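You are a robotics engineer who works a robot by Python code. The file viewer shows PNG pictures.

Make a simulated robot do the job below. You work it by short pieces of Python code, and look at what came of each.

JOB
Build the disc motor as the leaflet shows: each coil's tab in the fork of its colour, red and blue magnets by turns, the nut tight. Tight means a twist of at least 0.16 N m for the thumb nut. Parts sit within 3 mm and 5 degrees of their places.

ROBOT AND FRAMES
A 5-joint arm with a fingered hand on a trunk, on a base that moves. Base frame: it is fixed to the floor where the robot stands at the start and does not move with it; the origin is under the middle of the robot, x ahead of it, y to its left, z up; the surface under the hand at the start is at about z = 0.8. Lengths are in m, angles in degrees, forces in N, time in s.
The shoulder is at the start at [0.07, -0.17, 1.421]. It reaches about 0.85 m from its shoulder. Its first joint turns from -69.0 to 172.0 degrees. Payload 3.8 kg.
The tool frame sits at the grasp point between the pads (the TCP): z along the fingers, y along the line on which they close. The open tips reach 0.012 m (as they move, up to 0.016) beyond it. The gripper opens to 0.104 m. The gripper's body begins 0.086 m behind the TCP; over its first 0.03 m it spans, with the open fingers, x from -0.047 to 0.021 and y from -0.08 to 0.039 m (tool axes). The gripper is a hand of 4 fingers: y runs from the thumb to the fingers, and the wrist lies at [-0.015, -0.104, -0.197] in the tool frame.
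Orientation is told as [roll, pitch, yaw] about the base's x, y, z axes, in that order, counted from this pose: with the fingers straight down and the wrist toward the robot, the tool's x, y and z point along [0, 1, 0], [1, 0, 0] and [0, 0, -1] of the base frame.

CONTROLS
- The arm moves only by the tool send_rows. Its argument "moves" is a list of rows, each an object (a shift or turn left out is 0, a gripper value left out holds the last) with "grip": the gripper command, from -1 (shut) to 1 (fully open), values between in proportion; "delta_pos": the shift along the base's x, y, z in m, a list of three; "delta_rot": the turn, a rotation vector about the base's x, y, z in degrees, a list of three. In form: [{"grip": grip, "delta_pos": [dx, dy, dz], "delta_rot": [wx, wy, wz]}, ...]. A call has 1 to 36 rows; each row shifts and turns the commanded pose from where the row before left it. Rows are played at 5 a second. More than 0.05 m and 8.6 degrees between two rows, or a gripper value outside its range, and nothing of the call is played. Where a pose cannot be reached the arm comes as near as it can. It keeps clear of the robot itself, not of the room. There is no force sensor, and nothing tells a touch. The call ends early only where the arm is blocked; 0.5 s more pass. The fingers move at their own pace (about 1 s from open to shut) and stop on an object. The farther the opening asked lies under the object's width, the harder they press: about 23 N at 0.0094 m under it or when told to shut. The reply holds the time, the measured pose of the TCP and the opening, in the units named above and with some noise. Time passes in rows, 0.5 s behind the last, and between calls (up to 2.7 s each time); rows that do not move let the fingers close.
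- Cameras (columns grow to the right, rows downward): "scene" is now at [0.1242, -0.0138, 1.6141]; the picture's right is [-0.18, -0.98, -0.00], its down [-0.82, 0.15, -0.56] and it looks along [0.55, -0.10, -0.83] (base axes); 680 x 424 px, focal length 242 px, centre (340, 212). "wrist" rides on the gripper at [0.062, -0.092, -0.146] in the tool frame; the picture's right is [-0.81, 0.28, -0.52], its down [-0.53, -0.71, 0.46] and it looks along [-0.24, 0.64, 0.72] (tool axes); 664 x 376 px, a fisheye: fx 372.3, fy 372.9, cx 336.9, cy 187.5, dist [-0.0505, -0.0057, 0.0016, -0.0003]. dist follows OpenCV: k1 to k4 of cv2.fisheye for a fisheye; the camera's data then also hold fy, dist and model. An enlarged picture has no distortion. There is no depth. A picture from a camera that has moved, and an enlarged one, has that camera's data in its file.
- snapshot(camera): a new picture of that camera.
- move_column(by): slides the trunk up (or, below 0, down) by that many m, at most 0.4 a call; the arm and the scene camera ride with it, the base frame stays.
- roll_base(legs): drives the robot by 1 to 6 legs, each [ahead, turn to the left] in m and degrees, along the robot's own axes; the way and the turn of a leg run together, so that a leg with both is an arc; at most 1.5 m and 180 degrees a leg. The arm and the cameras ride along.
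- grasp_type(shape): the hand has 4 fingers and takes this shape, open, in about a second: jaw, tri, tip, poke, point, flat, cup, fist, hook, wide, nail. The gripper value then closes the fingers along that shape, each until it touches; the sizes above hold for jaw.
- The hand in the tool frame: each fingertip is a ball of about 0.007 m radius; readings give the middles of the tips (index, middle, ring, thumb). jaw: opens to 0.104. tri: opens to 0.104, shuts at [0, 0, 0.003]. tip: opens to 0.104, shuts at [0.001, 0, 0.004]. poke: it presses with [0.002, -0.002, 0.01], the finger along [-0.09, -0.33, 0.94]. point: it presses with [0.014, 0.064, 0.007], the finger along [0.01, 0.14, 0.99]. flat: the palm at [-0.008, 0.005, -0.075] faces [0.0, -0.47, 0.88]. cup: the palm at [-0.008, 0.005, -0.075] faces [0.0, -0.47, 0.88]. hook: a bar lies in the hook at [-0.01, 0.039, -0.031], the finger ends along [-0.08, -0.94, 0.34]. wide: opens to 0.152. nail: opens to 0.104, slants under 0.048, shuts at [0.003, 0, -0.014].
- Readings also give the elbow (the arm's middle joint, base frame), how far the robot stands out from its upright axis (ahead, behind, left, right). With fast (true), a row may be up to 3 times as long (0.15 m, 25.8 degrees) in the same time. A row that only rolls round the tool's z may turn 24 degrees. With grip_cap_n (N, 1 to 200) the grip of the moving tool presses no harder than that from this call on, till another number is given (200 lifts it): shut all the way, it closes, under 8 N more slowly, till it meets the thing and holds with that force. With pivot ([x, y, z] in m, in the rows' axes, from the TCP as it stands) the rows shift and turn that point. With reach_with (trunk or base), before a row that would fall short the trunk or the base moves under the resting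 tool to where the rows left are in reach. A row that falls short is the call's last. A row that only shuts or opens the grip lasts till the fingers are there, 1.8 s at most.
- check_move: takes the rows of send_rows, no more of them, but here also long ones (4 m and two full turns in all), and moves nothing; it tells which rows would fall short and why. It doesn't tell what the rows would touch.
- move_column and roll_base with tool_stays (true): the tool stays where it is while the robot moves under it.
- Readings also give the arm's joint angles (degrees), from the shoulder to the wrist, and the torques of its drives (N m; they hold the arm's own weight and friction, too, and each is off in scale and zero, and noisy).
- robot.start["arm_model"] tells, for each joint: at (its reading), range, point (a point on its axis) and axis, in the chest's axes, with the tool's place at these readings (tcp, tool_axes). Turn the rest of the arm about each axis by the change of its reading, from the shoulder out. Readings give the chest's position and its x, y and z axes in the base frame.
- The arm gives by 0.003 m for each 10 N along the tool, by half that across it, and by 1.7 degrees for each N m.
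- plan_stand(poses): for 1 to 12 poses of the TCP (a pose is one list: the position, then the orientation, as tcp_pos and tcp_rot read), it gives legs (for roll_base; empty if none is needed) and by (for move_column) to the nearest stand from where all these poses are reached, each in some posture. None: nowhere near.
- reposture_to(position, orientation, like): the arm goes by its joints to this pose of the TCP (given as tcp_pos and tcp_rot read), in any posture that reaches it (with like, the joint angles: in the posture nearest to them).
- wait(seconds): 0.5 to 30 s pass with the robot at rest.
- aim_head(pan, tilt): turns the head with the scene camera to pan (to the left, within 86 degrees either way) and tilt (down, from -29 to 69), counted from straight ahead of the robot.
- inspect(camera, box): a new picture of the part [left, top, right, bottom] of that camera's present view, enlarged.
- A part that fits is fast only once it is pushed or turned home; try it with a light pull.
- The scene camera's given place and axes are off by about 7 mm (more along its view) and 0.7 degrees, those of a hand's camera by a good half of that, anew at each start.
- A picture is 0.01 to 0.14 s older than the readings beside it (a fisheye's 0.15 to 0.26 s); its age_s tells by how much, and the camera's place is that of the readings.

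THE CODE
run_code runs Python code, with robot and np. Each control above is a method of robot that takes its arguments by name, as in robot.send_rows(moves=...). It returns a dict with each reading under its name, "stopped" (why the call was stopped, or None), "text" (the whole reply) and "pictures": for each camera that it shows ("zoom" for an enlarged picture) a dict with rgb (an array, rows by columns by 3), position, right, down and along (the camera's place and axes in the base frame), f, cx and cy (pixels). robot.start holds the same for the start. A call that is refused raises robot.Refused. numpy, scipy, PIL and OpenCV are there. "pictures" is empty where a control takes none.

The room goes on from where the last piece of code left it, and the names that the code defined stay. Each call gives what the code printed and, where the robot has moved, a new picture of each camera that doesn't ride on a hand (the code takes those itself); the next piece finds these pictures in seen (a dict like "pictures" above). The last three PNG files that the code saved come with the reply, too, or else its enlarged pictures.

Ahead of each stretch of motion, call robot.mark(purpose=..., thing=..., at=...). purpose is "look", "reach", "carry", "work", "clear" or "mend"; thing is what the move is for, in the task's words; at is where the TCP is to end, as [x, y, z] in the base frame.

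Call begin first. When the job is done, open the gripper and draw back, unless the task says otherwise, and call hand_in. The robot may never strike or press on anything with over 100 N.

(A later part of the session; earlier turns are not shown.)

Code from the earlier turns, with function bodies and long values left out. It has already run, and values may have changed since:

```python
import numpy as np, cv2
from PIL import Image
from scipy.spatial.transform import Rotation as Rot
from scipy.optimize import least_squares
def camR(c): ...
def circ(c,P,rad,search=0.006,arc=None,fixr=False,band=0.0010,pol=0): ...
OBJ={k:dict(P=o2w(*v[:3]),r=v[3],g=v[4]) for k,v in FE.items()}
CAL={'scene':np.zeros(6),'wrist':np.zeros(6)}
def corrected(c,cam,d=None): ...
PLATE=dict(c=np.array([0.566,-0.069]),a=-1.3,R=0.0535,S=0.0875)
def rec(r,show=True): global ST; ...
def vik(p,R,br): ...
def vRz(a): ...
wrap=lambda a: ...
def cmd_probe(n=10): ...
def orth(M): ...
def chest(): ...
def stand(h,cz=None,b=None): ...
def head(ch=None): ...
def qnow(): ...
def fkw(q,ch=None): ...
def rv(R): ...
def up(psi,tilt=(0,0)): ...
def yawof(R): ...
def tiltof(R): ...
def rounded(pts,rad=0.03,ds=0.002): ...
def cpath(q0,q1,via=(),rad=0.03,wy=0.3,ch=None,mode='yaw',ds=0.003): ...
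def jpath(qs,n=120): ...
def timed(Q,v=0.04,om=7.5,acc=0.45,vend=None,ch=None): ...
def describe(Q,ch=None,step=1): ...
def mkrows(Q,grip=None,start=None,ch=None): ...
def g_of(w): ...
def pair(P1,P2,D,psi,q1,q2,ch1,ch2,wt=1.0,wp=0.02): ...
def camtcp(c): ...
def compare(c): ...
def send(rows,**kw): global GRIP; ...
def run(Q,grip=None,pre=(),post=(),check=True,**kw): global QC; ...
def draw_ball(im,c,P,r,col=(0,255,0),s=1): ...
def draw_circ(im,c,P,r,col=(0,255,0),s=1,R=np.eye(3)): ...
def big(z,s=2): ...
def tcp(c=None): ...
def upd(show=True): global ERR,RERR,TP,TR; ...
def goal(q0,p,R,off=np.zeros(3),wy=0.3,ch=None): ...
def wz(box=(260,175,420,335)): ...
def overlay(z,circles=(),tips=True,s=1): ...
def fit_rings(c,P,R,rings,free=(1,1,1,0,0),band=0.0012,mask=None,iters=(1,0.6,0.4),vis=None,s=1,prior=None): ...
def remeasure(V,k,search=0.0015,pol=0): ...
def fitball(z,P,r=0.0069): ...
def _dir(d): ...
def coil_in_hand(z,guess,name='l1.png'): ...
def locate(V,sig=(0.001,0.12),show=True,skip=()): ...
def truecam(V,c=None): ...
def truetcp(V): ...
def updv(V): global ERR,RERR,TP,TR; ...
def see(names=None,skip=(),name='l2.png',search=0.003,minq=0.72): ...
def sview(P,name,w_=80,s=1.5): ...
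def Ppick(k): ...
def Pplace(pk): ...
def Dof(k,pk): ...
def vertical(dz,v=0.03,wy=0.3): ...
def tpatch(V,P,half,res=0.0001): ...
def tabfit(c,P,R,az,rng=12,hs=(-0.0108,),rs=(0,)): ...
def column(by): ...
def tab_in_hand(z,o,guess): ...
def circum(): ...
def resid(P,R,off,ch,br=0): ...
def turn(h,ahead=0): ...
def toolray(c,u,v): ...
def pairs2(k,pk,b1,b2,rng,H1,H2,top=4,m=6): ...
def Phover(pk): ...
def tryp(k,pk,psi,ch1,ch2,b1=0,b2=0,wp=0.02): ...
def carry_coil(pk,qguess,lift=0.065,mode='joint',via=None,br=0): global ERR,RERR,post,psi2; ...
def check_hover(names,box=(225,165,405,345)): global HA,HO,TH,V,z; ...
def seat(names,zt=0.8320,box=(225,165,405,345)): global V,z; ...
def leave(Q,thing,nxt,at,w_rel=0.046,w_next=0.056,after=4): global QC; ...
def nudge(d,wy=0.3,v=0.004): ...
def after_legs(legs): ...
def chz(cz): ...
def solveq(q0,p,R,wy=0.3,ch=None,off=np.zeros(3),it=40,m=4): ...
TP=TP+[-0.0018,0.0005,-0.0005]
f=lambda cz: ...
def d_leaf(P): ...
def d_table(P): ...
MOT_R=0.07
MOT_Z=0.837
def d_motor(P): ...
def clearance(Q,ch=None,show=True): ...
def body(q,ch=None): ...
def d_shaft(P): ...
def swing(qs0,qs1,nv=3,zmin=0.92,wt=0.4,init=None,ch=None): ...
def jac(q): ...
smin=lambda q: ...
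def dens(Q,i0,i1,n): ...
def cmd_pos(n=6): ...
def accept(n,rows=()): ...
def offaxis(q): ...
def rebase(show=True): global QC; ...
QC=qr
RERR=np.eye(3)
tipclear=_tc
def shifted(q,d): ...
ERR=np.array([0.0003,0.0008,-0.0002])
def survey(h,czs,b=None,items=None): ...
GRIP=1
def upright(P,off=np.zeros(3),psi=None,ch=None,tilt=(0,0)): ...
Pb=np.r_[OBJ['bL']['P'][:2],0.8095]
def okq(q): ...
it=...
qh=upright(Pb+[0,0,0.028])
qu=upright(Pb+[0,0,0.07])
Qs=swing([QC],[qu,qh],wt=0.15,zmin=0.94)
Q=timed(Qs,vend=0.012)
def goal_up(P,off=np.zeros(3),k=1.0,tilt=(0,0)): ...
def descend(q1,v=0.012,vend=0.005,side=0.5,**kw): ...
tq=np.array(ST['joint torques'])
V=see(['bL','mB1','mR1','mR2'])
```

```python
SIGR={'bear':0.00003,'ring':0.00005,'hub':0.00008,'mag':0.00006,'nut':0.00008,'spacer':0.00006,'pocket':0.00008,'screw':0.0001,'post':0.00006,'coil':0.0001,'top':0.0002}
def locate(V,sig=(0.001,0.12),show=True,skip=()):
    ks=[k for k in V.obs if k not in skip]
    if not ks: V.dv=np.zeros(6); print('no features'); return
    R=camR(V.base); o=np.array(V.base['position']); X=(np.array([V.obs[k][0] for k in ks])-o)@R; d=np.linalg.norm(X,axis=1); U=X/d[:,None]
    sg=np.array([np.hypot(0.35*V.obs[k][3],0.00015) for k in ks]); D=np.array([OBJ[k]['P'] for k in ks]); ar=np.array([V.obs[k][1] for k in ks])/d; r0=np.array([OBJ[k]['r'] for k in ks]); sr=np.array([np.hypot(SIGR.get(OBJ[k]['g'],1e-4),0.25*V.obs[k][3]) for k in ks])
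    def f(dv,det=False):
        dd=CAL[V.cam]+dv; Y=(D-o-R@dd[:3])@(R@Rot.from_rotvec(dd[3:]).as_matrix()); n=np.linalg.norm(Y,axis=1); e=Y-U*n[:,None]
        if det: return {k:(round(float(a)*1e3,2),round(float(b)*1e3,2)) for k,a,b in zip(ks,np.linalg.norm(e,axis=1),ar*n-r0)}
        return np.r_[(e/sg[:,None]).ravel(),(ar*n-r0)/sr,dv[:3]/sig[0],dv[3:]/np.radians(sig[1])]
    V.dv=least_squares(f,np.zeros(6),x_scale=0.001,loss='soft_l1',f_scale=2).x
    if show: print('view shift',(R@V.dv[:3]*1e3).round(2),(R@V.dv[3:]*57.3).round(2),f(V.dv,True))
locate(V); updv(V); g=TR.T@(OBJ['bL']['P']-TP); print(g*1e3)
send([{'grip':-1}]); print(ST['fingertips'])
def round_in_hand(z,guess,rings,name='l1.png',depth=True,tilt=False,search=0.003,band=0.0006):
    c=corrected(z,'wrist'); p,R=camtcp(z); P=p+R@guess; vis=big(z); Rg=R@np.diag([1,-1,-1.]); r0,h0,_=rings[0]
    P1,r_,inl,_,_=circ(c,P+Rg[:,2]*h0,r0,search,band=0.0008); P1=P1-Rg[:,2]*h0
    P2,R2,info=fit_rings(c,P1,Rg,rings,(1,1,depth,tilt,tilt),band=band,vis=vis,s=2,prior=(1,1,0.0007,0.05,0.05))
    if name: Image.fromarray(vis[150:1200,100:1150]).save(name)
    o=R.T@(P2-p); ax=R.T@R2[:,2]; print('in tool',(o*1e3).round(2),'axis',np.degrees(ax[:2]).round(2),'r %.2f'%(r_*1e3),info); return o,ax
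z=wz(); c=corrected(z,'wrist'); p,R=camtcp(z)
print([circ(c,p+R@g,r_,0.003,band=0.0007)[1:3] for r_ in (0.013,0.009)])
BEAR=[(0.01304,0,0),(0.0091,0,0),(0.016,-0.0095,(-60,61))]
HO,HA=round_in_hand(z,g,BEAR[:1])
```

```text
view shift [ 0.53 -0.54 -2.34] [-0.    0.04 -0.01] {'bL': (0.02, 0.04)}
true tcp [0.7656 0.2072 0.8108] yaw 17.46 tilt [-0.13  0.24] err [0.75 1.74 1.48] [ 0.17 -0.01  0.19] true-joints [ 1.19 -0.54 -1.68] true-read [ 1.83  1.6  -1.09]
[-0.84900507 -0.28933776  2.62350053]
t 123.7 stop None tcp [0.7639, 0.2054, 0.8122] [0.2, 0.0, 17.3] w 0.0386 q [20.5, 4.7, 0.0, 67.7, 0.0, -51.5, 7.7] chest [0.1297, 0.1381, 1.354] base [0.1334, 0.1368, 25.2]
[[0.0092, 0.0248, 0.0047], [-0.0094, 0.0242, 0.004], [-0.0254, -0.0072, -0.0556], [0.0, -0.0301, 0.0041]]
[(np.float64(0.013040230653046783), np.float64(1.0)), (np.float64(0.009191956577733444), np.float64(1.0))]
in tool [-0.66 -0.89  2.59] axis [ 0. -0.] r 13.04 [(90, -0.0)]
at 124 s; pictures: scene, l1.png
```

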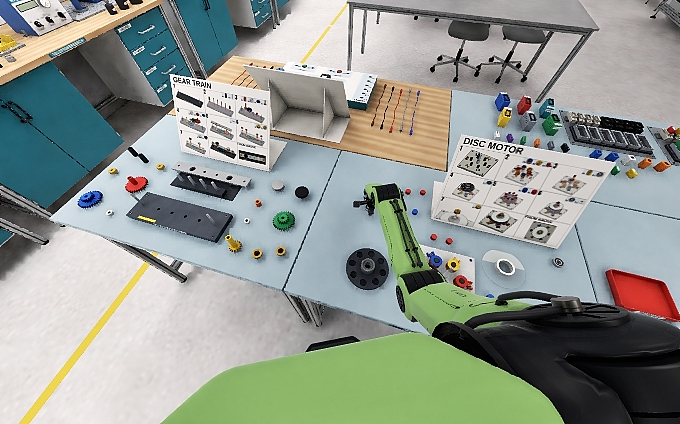

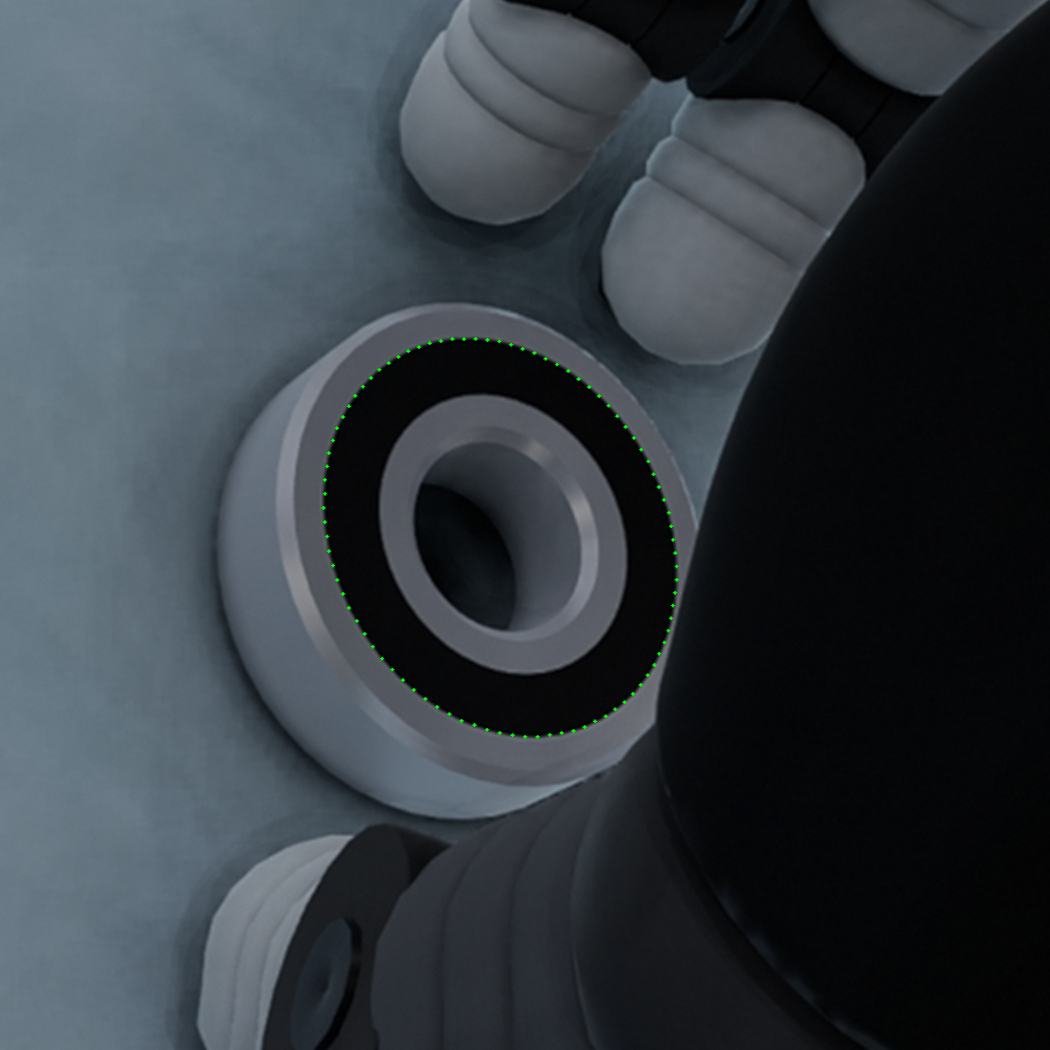

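```python
z=wz(); Image.fromarray(big(z,1.3)).save('l1.png')
print(robot.check_move(moves=[{'delta_pos':[0,0,0]}])['text'])
```

```text
every row is in reach
fingertips at the last pose, as now bent (base frame): [[0.786, 0.222, 0.805], [0.79, 0.204, 0.805], [0.766, 0.179, 0.865], [0.736, 0.196, 0.806]]
at 124 s; pictures: scene, l1.png
```

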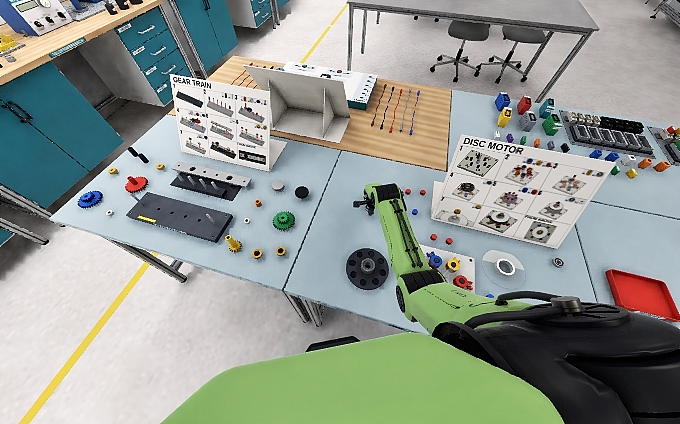

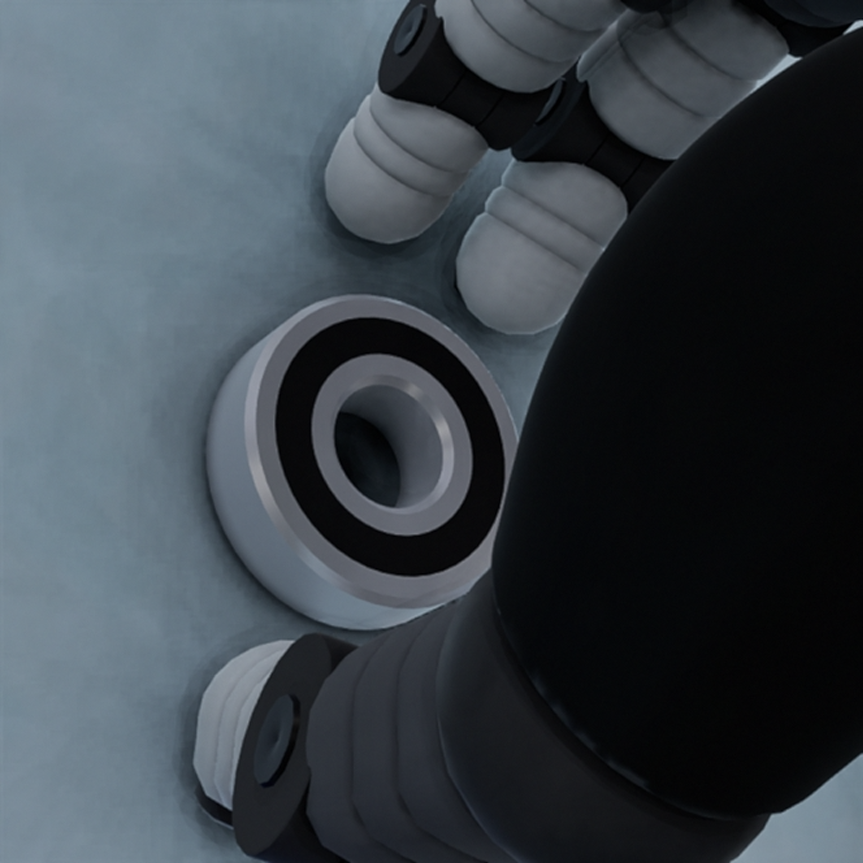

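```python
p,R=fkw(QC); q1,e=solveq(QC,p+[0,0,0.0022],R)
robot.mark(purpose='reach',thing='bearing',at=(p+[0,0,0.0022]).tolist())
run(np.array([QC,q1]),-1,post=[{'grip':-1}]); rebase(); print(ST['fingertips'],ST['joint torques'])
z=wz(); HO,HA=round_in_hand(z,g+[0,0,0.001],BEAR[:1])
```

```text
t 124.6 stop None tcp [0.7643, 0.2058, 0.8116] [0.2, 0.3, 17.3] w 0.0252 q [20.4, 4.7, 0.0, 67.9, 0.0, -51.8, 7.7] chest [0.1299, 0.1381, 1.354] base [0.1334, 0.1368, 25.2]
q-qc [-0.02 -0.19  0.4  -0.58 -0.07]
rebase by [-0.29 -0.11  0.47] cmd-joints [ 1.16 -2.02 -0.85]
[[0.0087, 0.0169, 0.0036], [-0.0089, 0.0175, 0.0041], [-0.0247, -0.0067, -0.0568], [-0.0003, -0.0232, 0.0027]] [15.18, 1.05, -0.72, 4.93, 0.11, 0.76, -0.11]
in tool [-0.49 -3.37  3.08] axis [-0. -0.] r 13.06 [(69, 0.01)]
at 125 s; pictures: scene, l1.png
```

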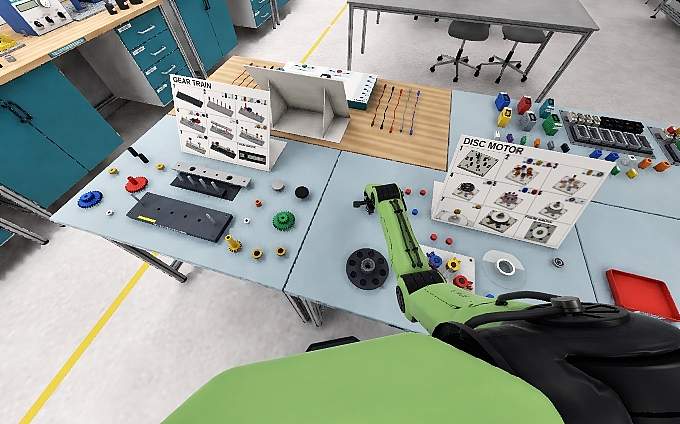

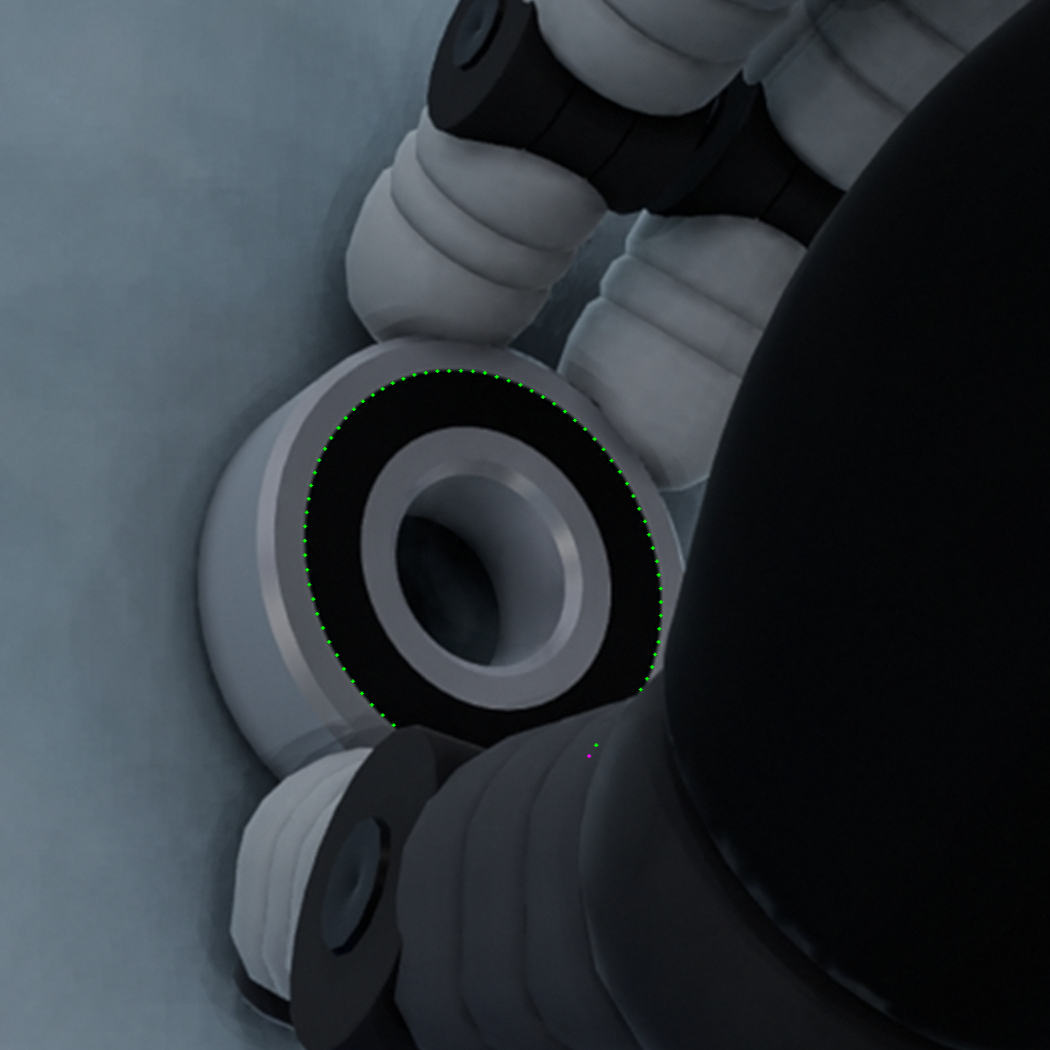

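```python
robot.mark(purpose='carry',thing='bearing',at=np.r_[PLATE['c'],0.853].tolist())
column(1.42-chest()[0][2]); rebase(); print(ST['fingertips'])
BEAR=[(0.01304,0,0),(0.0092,0,0),(0.0158,-0.0092,(-60,20))]
z=wz(); HO,HA=round_in_hand(z,HO,BEAR[:2],tilt=True)
```

```text
t 126.0 stop None tcp [0.7663, 0.205, 0.8759] [0.1, 0.3, 17.3] w 0.0229 q [20.4, 4.8, 0.0, 67.8, 0.0, -51.7, 7.7] chest [0.132, 0.1363, 1.4198] base [0.1334, 0.1368, 25.2]
q-qc [-0.07 -0.08  0.21 -0.13 -0.04]
rebase by [-1.37  2.04 -0.28] cmd-joints [-0.66  1.18 -0.7 ]
[[0.0079, 0.0152, 0.0047], [-0.0089, 0.0175, 0.0041], [-0.0252, -0.0052, -0.0649], [-0.0003, -0.0232, 0.0027]]
in tool [-0.63 -2.05  2.72] axis [0.6  0.62] r 13.05 [(72, 0.01), (90, -0.01)]
at 126 s; pictures: scene, l1.png
```

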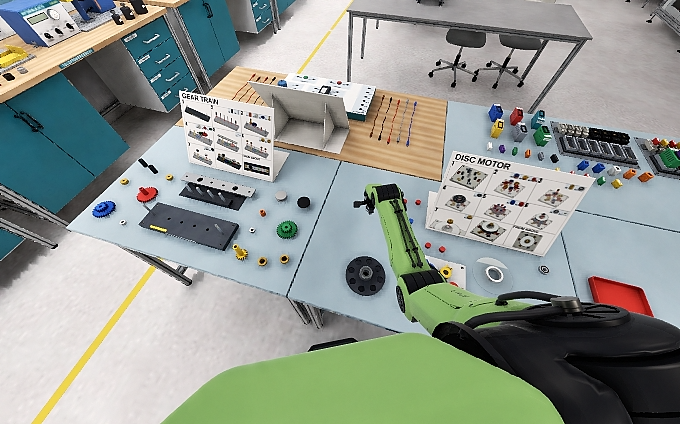

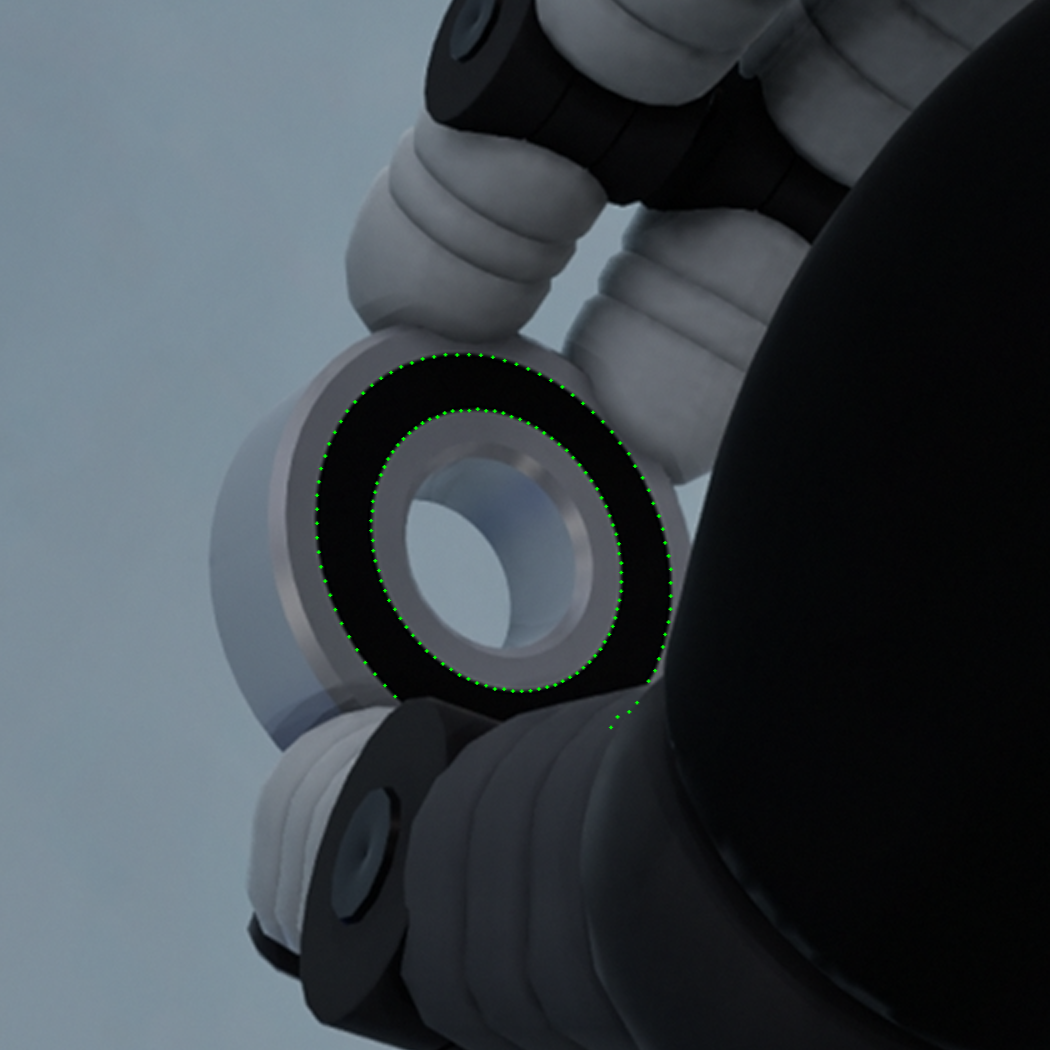

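```python
SH0=np.r_[PLATE['c'],0]
ERR=np.array([0.0005,0.0005,0]); RERR=np.eye(3)
q1=upright(SH0+[0,0,0.9135]-ERR,HO,psi=-5); pe=fkw(q1)[0]; p0=fkw(QC)[0]
HELD=[[0,-0.002,0.007,0.016]]
Q=timed(cpath(QC,q1,via=[pe+(p0-pe)*[0.25,0.25,0]+[0,0,0.016],pe+[0.003,0.004,0.013]],rad=[0.05,0.008],mode='joint'),vend=0.006); describe(Q,step=2); clearance(Q)
run(Q); rebase()
```

```text
0 [0.765 0.206 0.877] yaw 17.4 [0.2 0.2] [ 20.   5.  68. -52.   8.]
2 [0.745 0.179 0.884] yaw 14.9 [0.6 0. ] [ 15.   7.  77. -56.  11.]
4 [0.699 0.12  0.9  ] yaw 9.7 [ 0.3 -0.9] [  3.  12.  94. -63.  18.]
6 [0.653 0.061 0.917] yaw 4.3 [-0.6 -1.8] [ -8.  19. 108. -66.  29.]
8 [0.608 0.002 0.93 ] yaw -1.6 [-1.2 -1.9] [-21.  29. 118. -66.  44.]
10 [ 0.579 -0.035  0.93 ] yaw -4.6 [-1.  -1.2] [-30.  37. 121. -63.  56.]
12 [ 0.565 -0.054  0.929] yaw -5.4 [-0.6 -0.5] [-35.  42. 122. -60.  64.]
14 [ 0.559 -0.061  0.921] yaw -5.0 [-0.2 -0.1] [-37.  43. 121. -57.  65.]
16 [ 0.558 -0.063  0.916] yaw -4.8 [-0. -0.] [-37.  43. 120. -56.  65.]
clearance {'leaflet': (0.145, 5, 18), 'table': (0.132, 0, 23), 'motor': (0.073, 16, 23)}
t 129.6 stop None tcp [0.5584, -0.0638, 0.9156] [0.0, -0.1, -4.7] w 0.0228 q [-37.3, 43.5, 0.0, 119.6, 0.0, -55.6, 65.0] chest [0.1319, 0.1361, 1.4198] base [0.1334, 0.1368, 25.2]
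q-qc [-0.25  0.57 -0.11  0.31  0.41]
rebase by [0.08 0.13 0.22] cmd-joints [-0.59  2.35 -0.13]
at 130 s; pictures: scene
```

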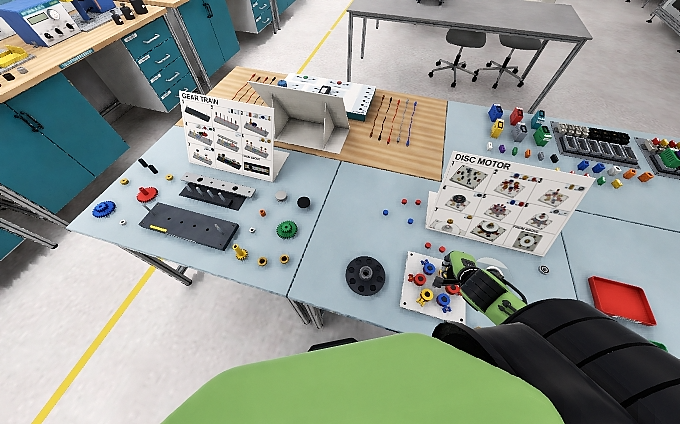

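```python
MF=['s1','s2','s3','s4','mR3','mR4','mB2','mB1','hub','ring']
V=see(MF); z=wz(); HO,HA=round_in_hand(z,HO,BEAR[:2],tilt=True); print('bearing-shaft',((TP+TR@HO-SH0)*1e3).round(2))
Image.fromarray(V.base['rgb']).resize((1328,752),Image.LANCZOS).save('l3.png')
```

```text
view shift [ 0.4   0.52 -0.89] [-0.    0.07 -0.04] {'s1': (0.04, 0.05), 's3': (0.06, 0.08), 'mR3': (0.04, -0.0), 'mR4': (0.09, 0.0), 'mB2': (0.08, 0.04), 'mB1': (0.05, 0.04)}
true tcp [ 0.5572 -0.0633  0.9157] yaw -4.71 tilt [-0.04  0.02] err [-0.62 -0.18 -0.81] [ 0.12 -0.03 -0.03] true-joints [-1.2   2.17 -0.94] true-read [-1.18  0.53  0.05]
in tool [-0.93 -2.06  2.83] axis [0.38 0.54] r 13.02 [(70, -0.01), (90, 0.02)]
bearing-shaft [ -1.1   -0.98 912.82]
at 130 s; pictures: l2.png, l1.png, l3.png
```

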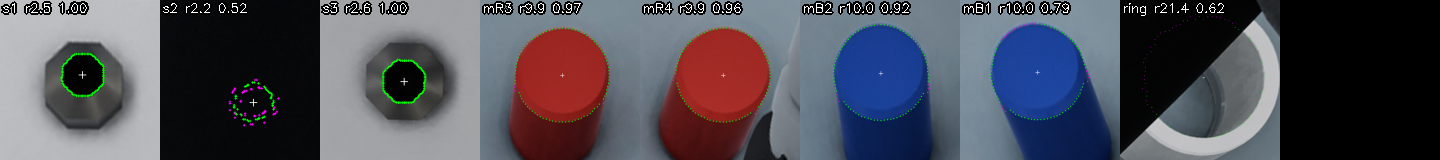

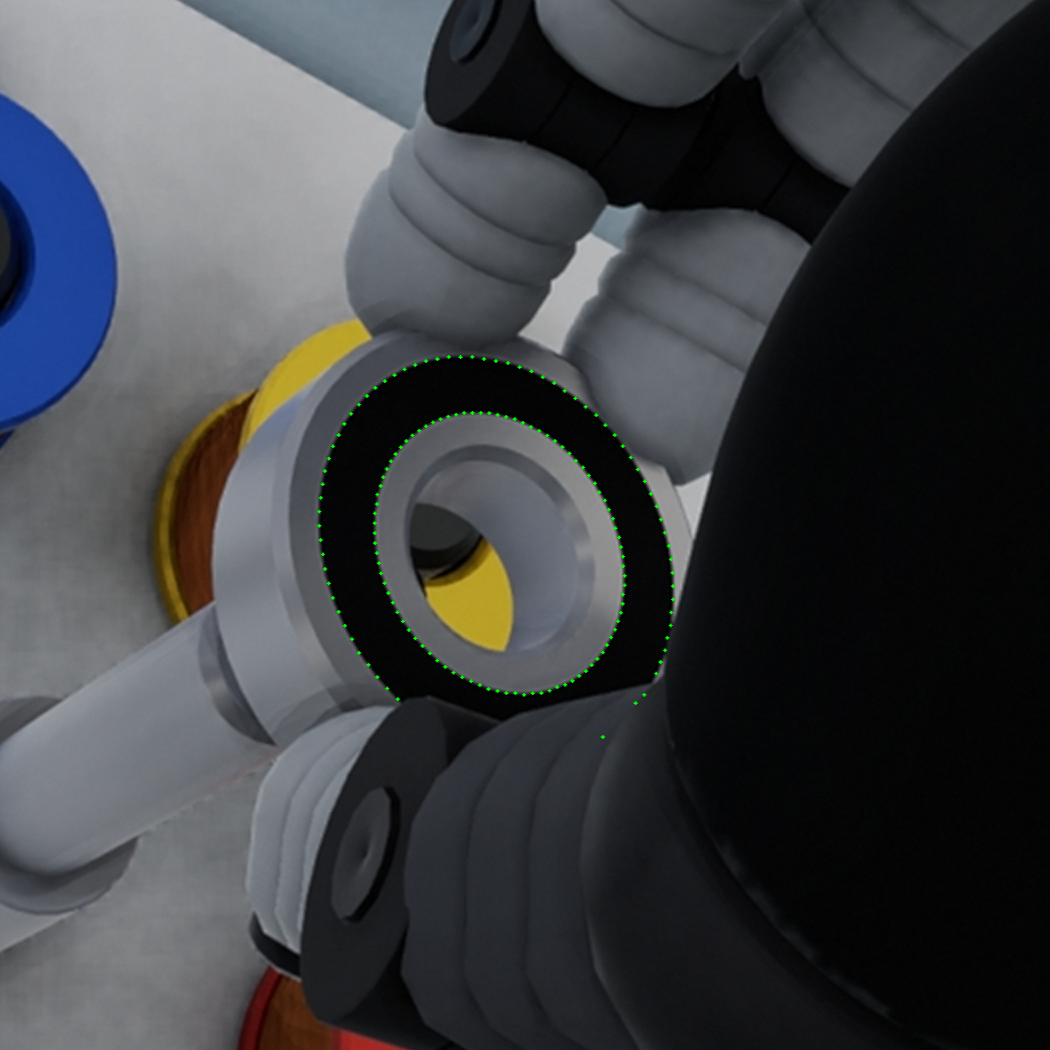

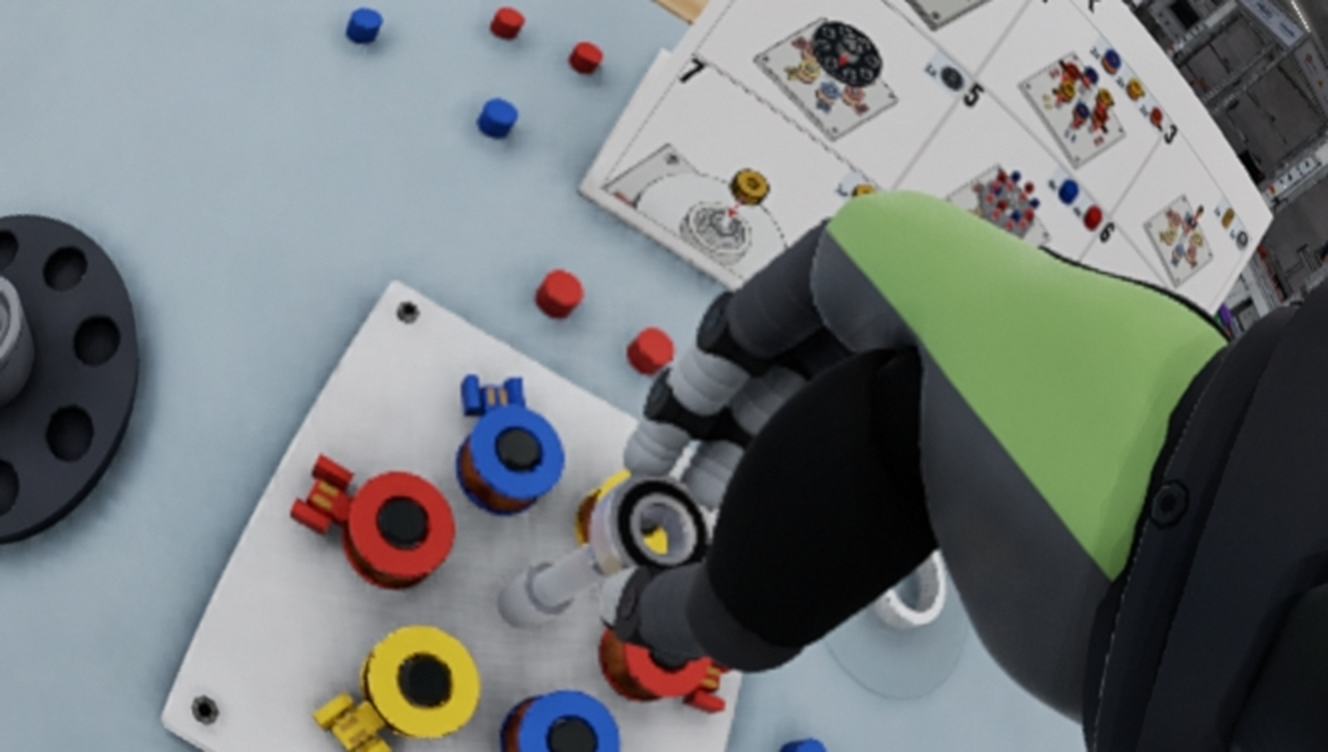

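```python
import inspect as _i
for k,v in OBJ.items(): print(k,{a:(np.round(b,4) if not isinstance(b,str) else b) for a,b in v.items()})
print(MF); print(HELD, MOT_R, MOT_Z, GRIP)
z=wz(); Image.fromarray(z['rgb']).save('a.png')
s=robot.snapshot(camera='scene'); Image.fromarray(s['pictures']['scene']['rgb']).resize((1360,848)).save('b.png')
```

```text
cYf {'P': array([0.9544, 0.1468, 0.8191]), 'r': np.float64(0.0084), 'g': 'coil'}
cB1 {'P': array([0.6962, 0.1726, 0.8191]), 'r': np.float64(0.0084), 'g': 'coil'}
cB2 {'P': array([0.7108, 0.04  , 0.8191]), 'r': np.float64(0.0084), 'g': 'coil'}
cRA {'P': array([ 0.62  , -0.4363,  0.8191]), 'r': np.float64(0.0084), 'g': 'coil'}
cRB {'P': array([ 0.4942, -0.4084,  0.8191]), 'r': np.float64(0.0084), 'g': 'coil'}
cYn {'P': array([ 0.5067, -0.2792,  0.8191]), 'r': np.float64(0.0084), 'g': 'coil'}
mR1 {'P': array([0.8784, 0.0744, 0.811 ]), 'r': np.float64(0.0099), 'g': 'mag'}
mR2 {'P': array([0.8896, 0.0186, 0.811 ]), 'r': np.float64(0.0099), 'g': 'mag'}
mR3 {'P': array([ 0.7009, -0.0334,  0.811 ]), 'r': np.float64(0.0099), 'g': 'mag'}
mR4 {'P': array([ 0.6986, -0.085 ,  0.811 ]), 'r': np.float64(0.0099), 'g': 'mag'}
mB1 {'P': array([0.8041, 0.14  , 0.811 ]), 'r': np.float64(0.0099), 'g': 'mag'}
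mB2 {'P': array([0.7892, 0.0394, 0.811 ]), 'r': np.float64(0.0099), 'g': 'mag'}
mB3 {'P': array([ 0.5361, -0.2077,  0.811 ]), 'r': np.float64(0.0099), 'g': 'mag'}
bL {'P': array([0.7656, 0.2063, 0.8082]), 'r': np.float64(0.013), 'g': 'bear'}
bR {'P': array([ 0.7138, -0.4312,  0.8082]), 'r': np.float64(0.013), 'g': 'bear'}
spacer {'P': array([ 0.452 , -0.1983,  0.8192]), 'r': np.float64(0.0064), 'g': 'spacer'}
nut {'P': array([ 0.4811, -0.487 ,  0.8147]), 'r': np.float64(0.0141), 'g': 'nut'}
hub {'P': array([0.5318, 0.166 , 0.8334]), 'r': np.float64(0.0211), 'g': 'hub'}
ring {'P': array([ 0.6476, -0.258 ,  0.8151]), 'r': np.float64(0.0214), 'g': 'ring'}
p30 {'P': array([ 0.6018, -0.0379,  0.8345]), 'r': np.float64(0.0079), 'g': 'post'}
p-30 {'P': array([ 0.6007, -0.09  ,  0.8345]), 'r': np.float64(0.0079), 'g': 'post'}
p90 {'P': array([ 0.5572, -0.011 ,  0.8345]), 'r': np.float64(0.0079), 'g': 'post'}
p-90 {'P': array([ 0.5552, -0.1151,  0.8345]), 'r': np.float64(0.0079), 'g': 'post'}
p150 {'P': array([ 0.5116, -0.0361,  0.8345]), 'r': np.float64(0.0079), 'g': 'post'}
p-150 {'P': array([ 0.5106, -0.0882,  0.8345]), 'r': np.float64(0.0079), 'g': 'post'}
s1 {'P': array([0.645 , 0.0223, 0.8148]), 'r': np.float64(0.0025), 'g': 'screw'}
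s2 {'P': array([ 0.6415, -0.1518,  0.8148]), 'r': np.float64(0.0025), 'g': 'screw'}
s3 {'P': array([0.4709, 0.0258, 0.8148]), 'r': np.float64(0.0025), 'g': 'screw'}
s4 {'P': array([ 0.4674, -0.1484,  0.8148]), 'r': np.float64(0.0025), 'g': 'screw'}
top {'P': array([ 0.5562, -0.063 ,  0.8973]), 'r': np.float64(0.0039), 'g': 'top'}
['s1', 's2', 's3', 's4', 'mR3', 'mR4', 'mB2', 'mB1', 'hub', 'ring']
[[0, -0.002, 0.007, 0.016]] 0.07 0.837 -1
at 130 s; pictures: a.png, b.png
```

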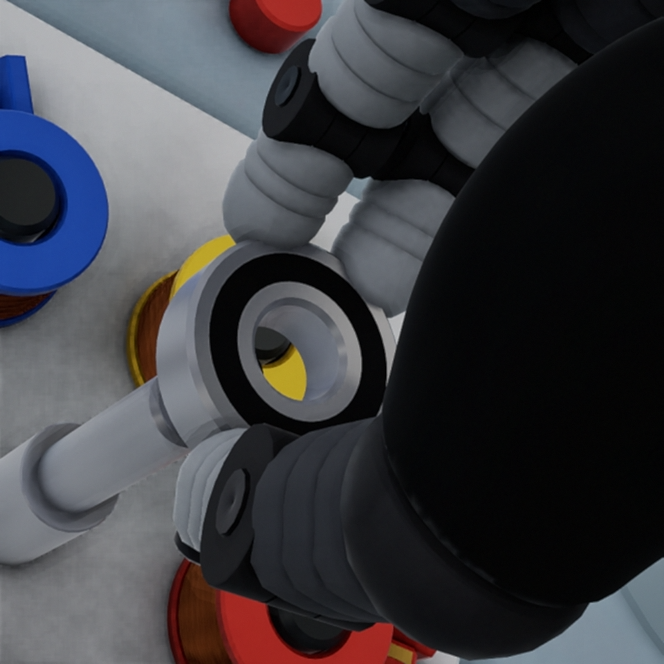

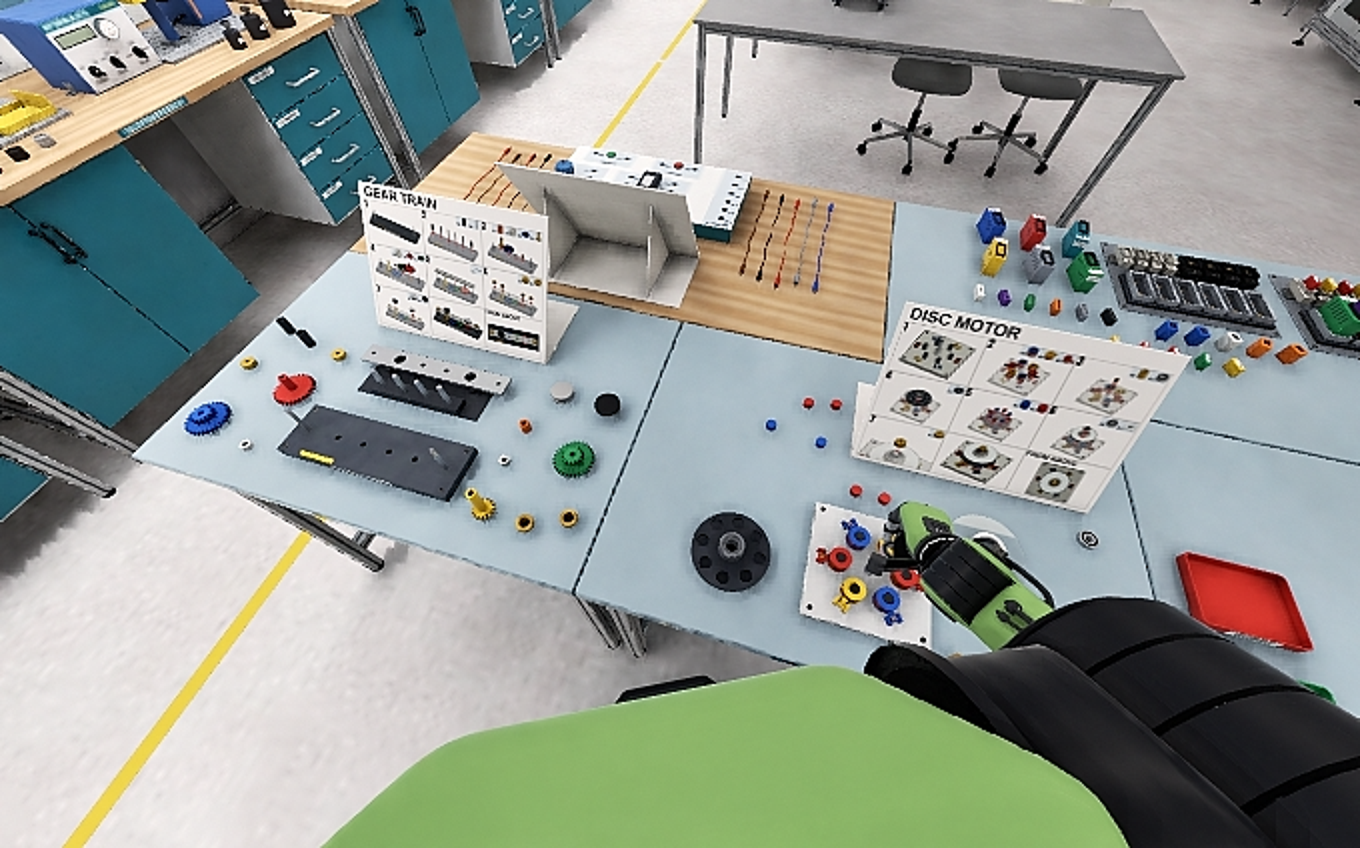

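```python
z=robot.inspect(camera='scene',box=[420,145,600,262])['pictures']['zoom']; Image.fromarray(z['rgb']).resize((1360,int(1360*z['rgb'].shape[0]/z['rgb'].shape[1]))).save('a.png')
```

```text
at 130 s; pictures: a.png
```

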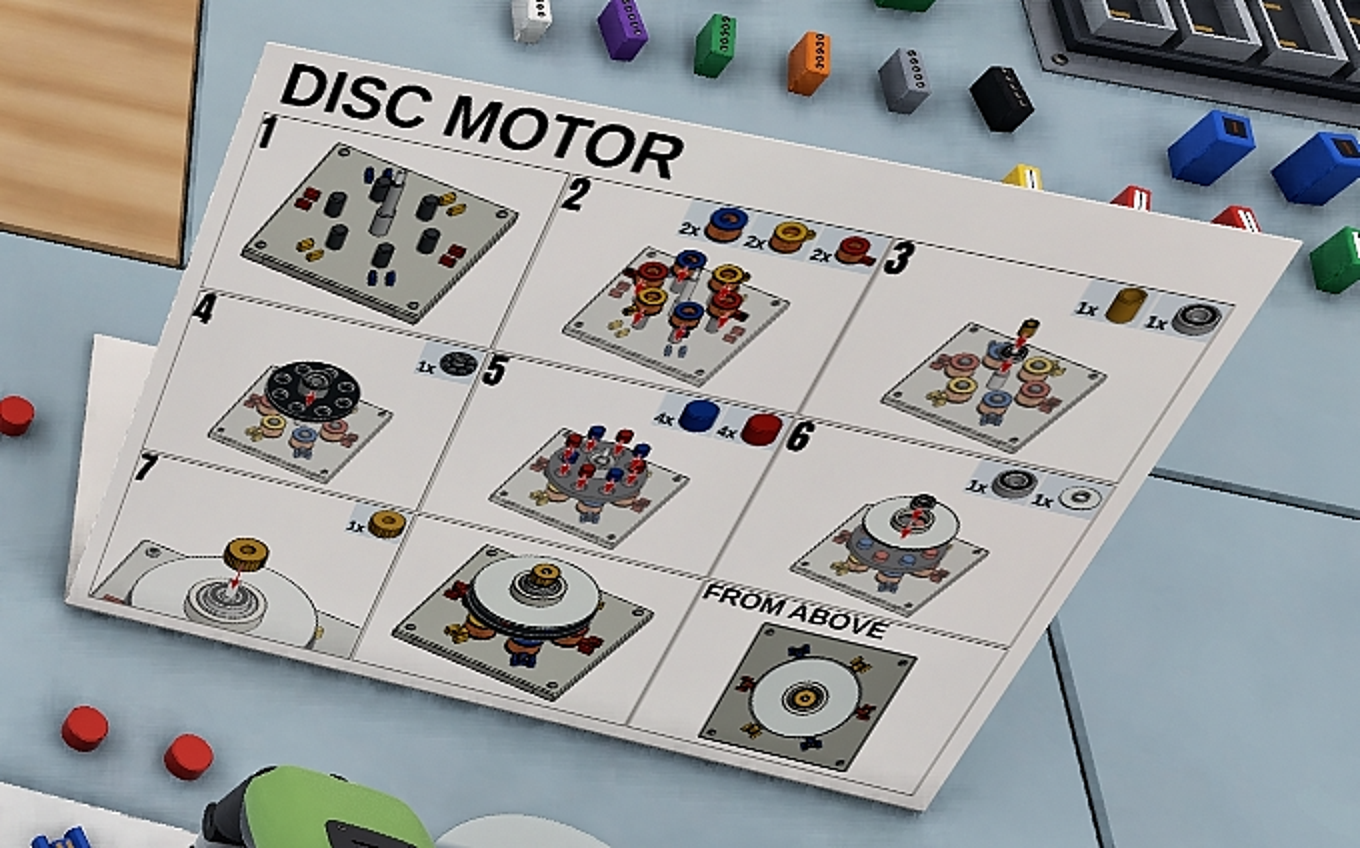

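```python
V=see(MF); B=TP+TR@HO; print('bearing',B.round(4),((B-SH0)[:2]*1e3).round(2))
q1=goal_up([SH0[0],SH0[1],0.8955],HO); print(q1.round(1))
robot.mark(purpose='carry',thing='bearing',at=[0.558,-0.0625,0.853])
descend(q1,v=0.01,vend=0.005,side=0.3)
V=see(MF); B=TP+TR@HO; print('bearing',B.round(4),((B-SH0)[:2]*1e3).round(2))
z=wz(); o,ax=round_in_hand(z,HO,BEAR,name='a.png')
```

```text
view shift [ 0.41  0.53 -0.89] [-0.    0.07 -0.04] {'s1': (0.04, 0.06), 's3': (0.06, 0.08), 'mR3': (0.04, -0.0), 'mR4': (0.08, 0.0), 'mB2': (0.08, 0.04), 'mB1': (0.05, 0.04)}
true tcp [ 0.5572 -0.0633  0.9157] yaw -4.71 tilt [-0.04  0.02] err [-0.61 -0.18 -0.81] [ 0.12 -0.03 -0.03] true-joints [-1.2   2.17 -0.94] true-read [-1.18  0.54  0.05]
bearing [ 0.5551 -0.064   0.9128] [-1.1  -0.98]
rest [ 0.   -0.    0.    0.    0.    0.03]
[-35.7  40.1 116.1 -52.5  60.1]
t 131.1 stop None tcp [0.5594, -0.0643, 0.8984] [0.0, -0.1, -2.9] w 0.0228 q [-35.9, 40.5, 0.0, 115.9, 0.0, -52.0, 60.5] chest [0.1318, 0.1361, 1.4198] base [0.1334, 0.1368, 25.2]
q-qc [-0.17  0.43 -0.24  0.46  0.38]
rebase by [ 0.04  0.04 -0.16] cmd-joints [-0.9   2.02 -0.02]
view shift [-0.66 -0.07  0.83] [-0.09  0.03  0.01] {'s1': (0.04, 0.05), 's3': (0.05, 0.08), 'mR3': (0.07, 0.0), 'mR4': (0.08, -0.02), 'mB2': (0.07, 0.04)}
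true tcp [ 0.5586 -0.0622  0.8992] yaw -2.89 tilt [-0.09  0.03] err [-0.24 -0.17  0.24] [ 0.11 -0.09  0.03] true-joints [-1.14  1.85  0.22] true-read [-0.76  2.13  0.84]
bearing [ 0.5565 -0.063   0.8964] [0.34 0.05]
in tool [-1.25 -2.01  2.92] axis [ 0. -0.] r 12.99 [(73, -0.02), (90, -0.01), (18, 0.08)]
at 131 s; pictures: scene, l2.png, a.png
```

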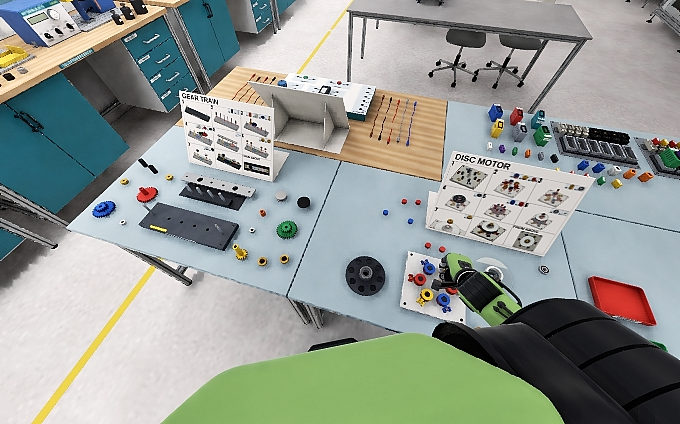

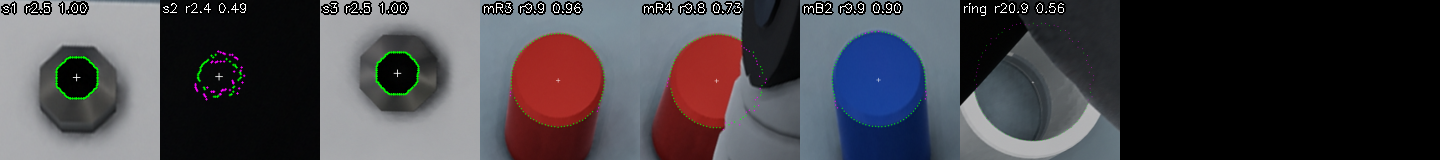

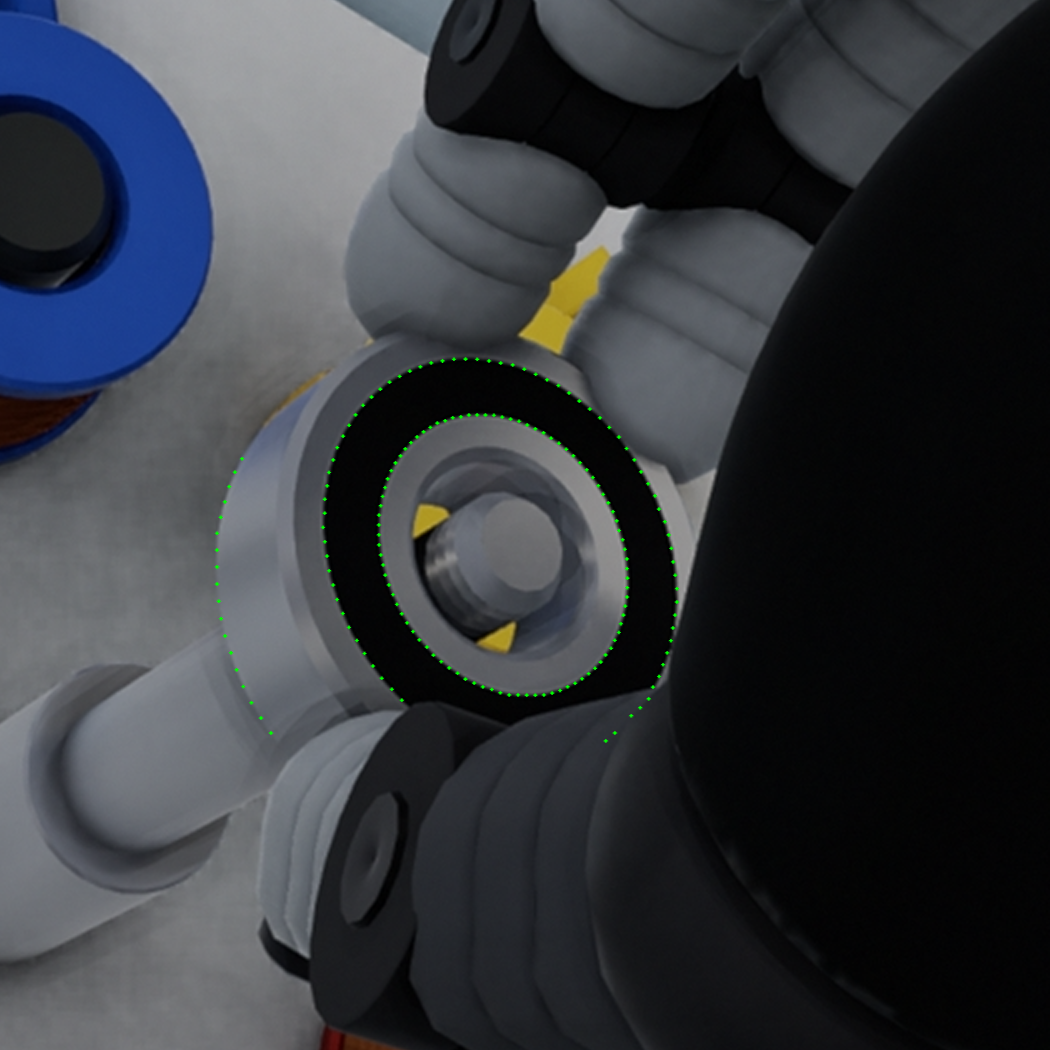

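```python
column(-0.012); rebase()
V=see(MF); z=wz(); o,ax=round_in_hand(z,HO,BEAR,name='a.png'); B=TP+TR@o; print('bearing',B.round(4),((B-SH0)[:2]*1e3).round(2))
```

```text
t 131.9 stop None tcp [0.5597, -0.0638, 0.8865] [0.0, 0.0, -2.9] w 0.0229 q [-35.9, 40.4, 0.0, 116.0, 0.0, -52.0, 60.4] chest [0.1305, 0.1376, 1.4085] base [0.1334, 0.1368, 25.2]
q-qc [-0.14  0.32 -0.09  0.31  0.32]
rebase by [ 1.34 -2.23 -0.86] cmd-joints [ 0.75 -1.15 -1.08]
view shift [ 0.79 -0.54 -0.49] [-0.04  0.05 -0.07] {'s1': (0.06, 0.06), 's3': (0.04, 0.08), 'mR3': (0.09, 0.01), 'mB2': (0.08, 0.06)}
true tcp [ 0.5581 -0.0615  0.8864] yaw -2.93 tilt [-0.05 -0.01] err [-0.78  1.2  -0.42] [ 0.04  0.1  -0.05] true-joints [-0.03  0.05 -1.5 ] true-read [-1.57  2.29 -0.09]
in tool [-1.27 -2.04  2.93] axis [ 0. -0.] r 12.99 [(62, -0.03), (77, -0.01), (18, 0.11)]
bearing [ 0.556  -0.0627  0.8835] [-0.16  0.37]
at 132 s; pictures: scene, l2.png, a.png
```

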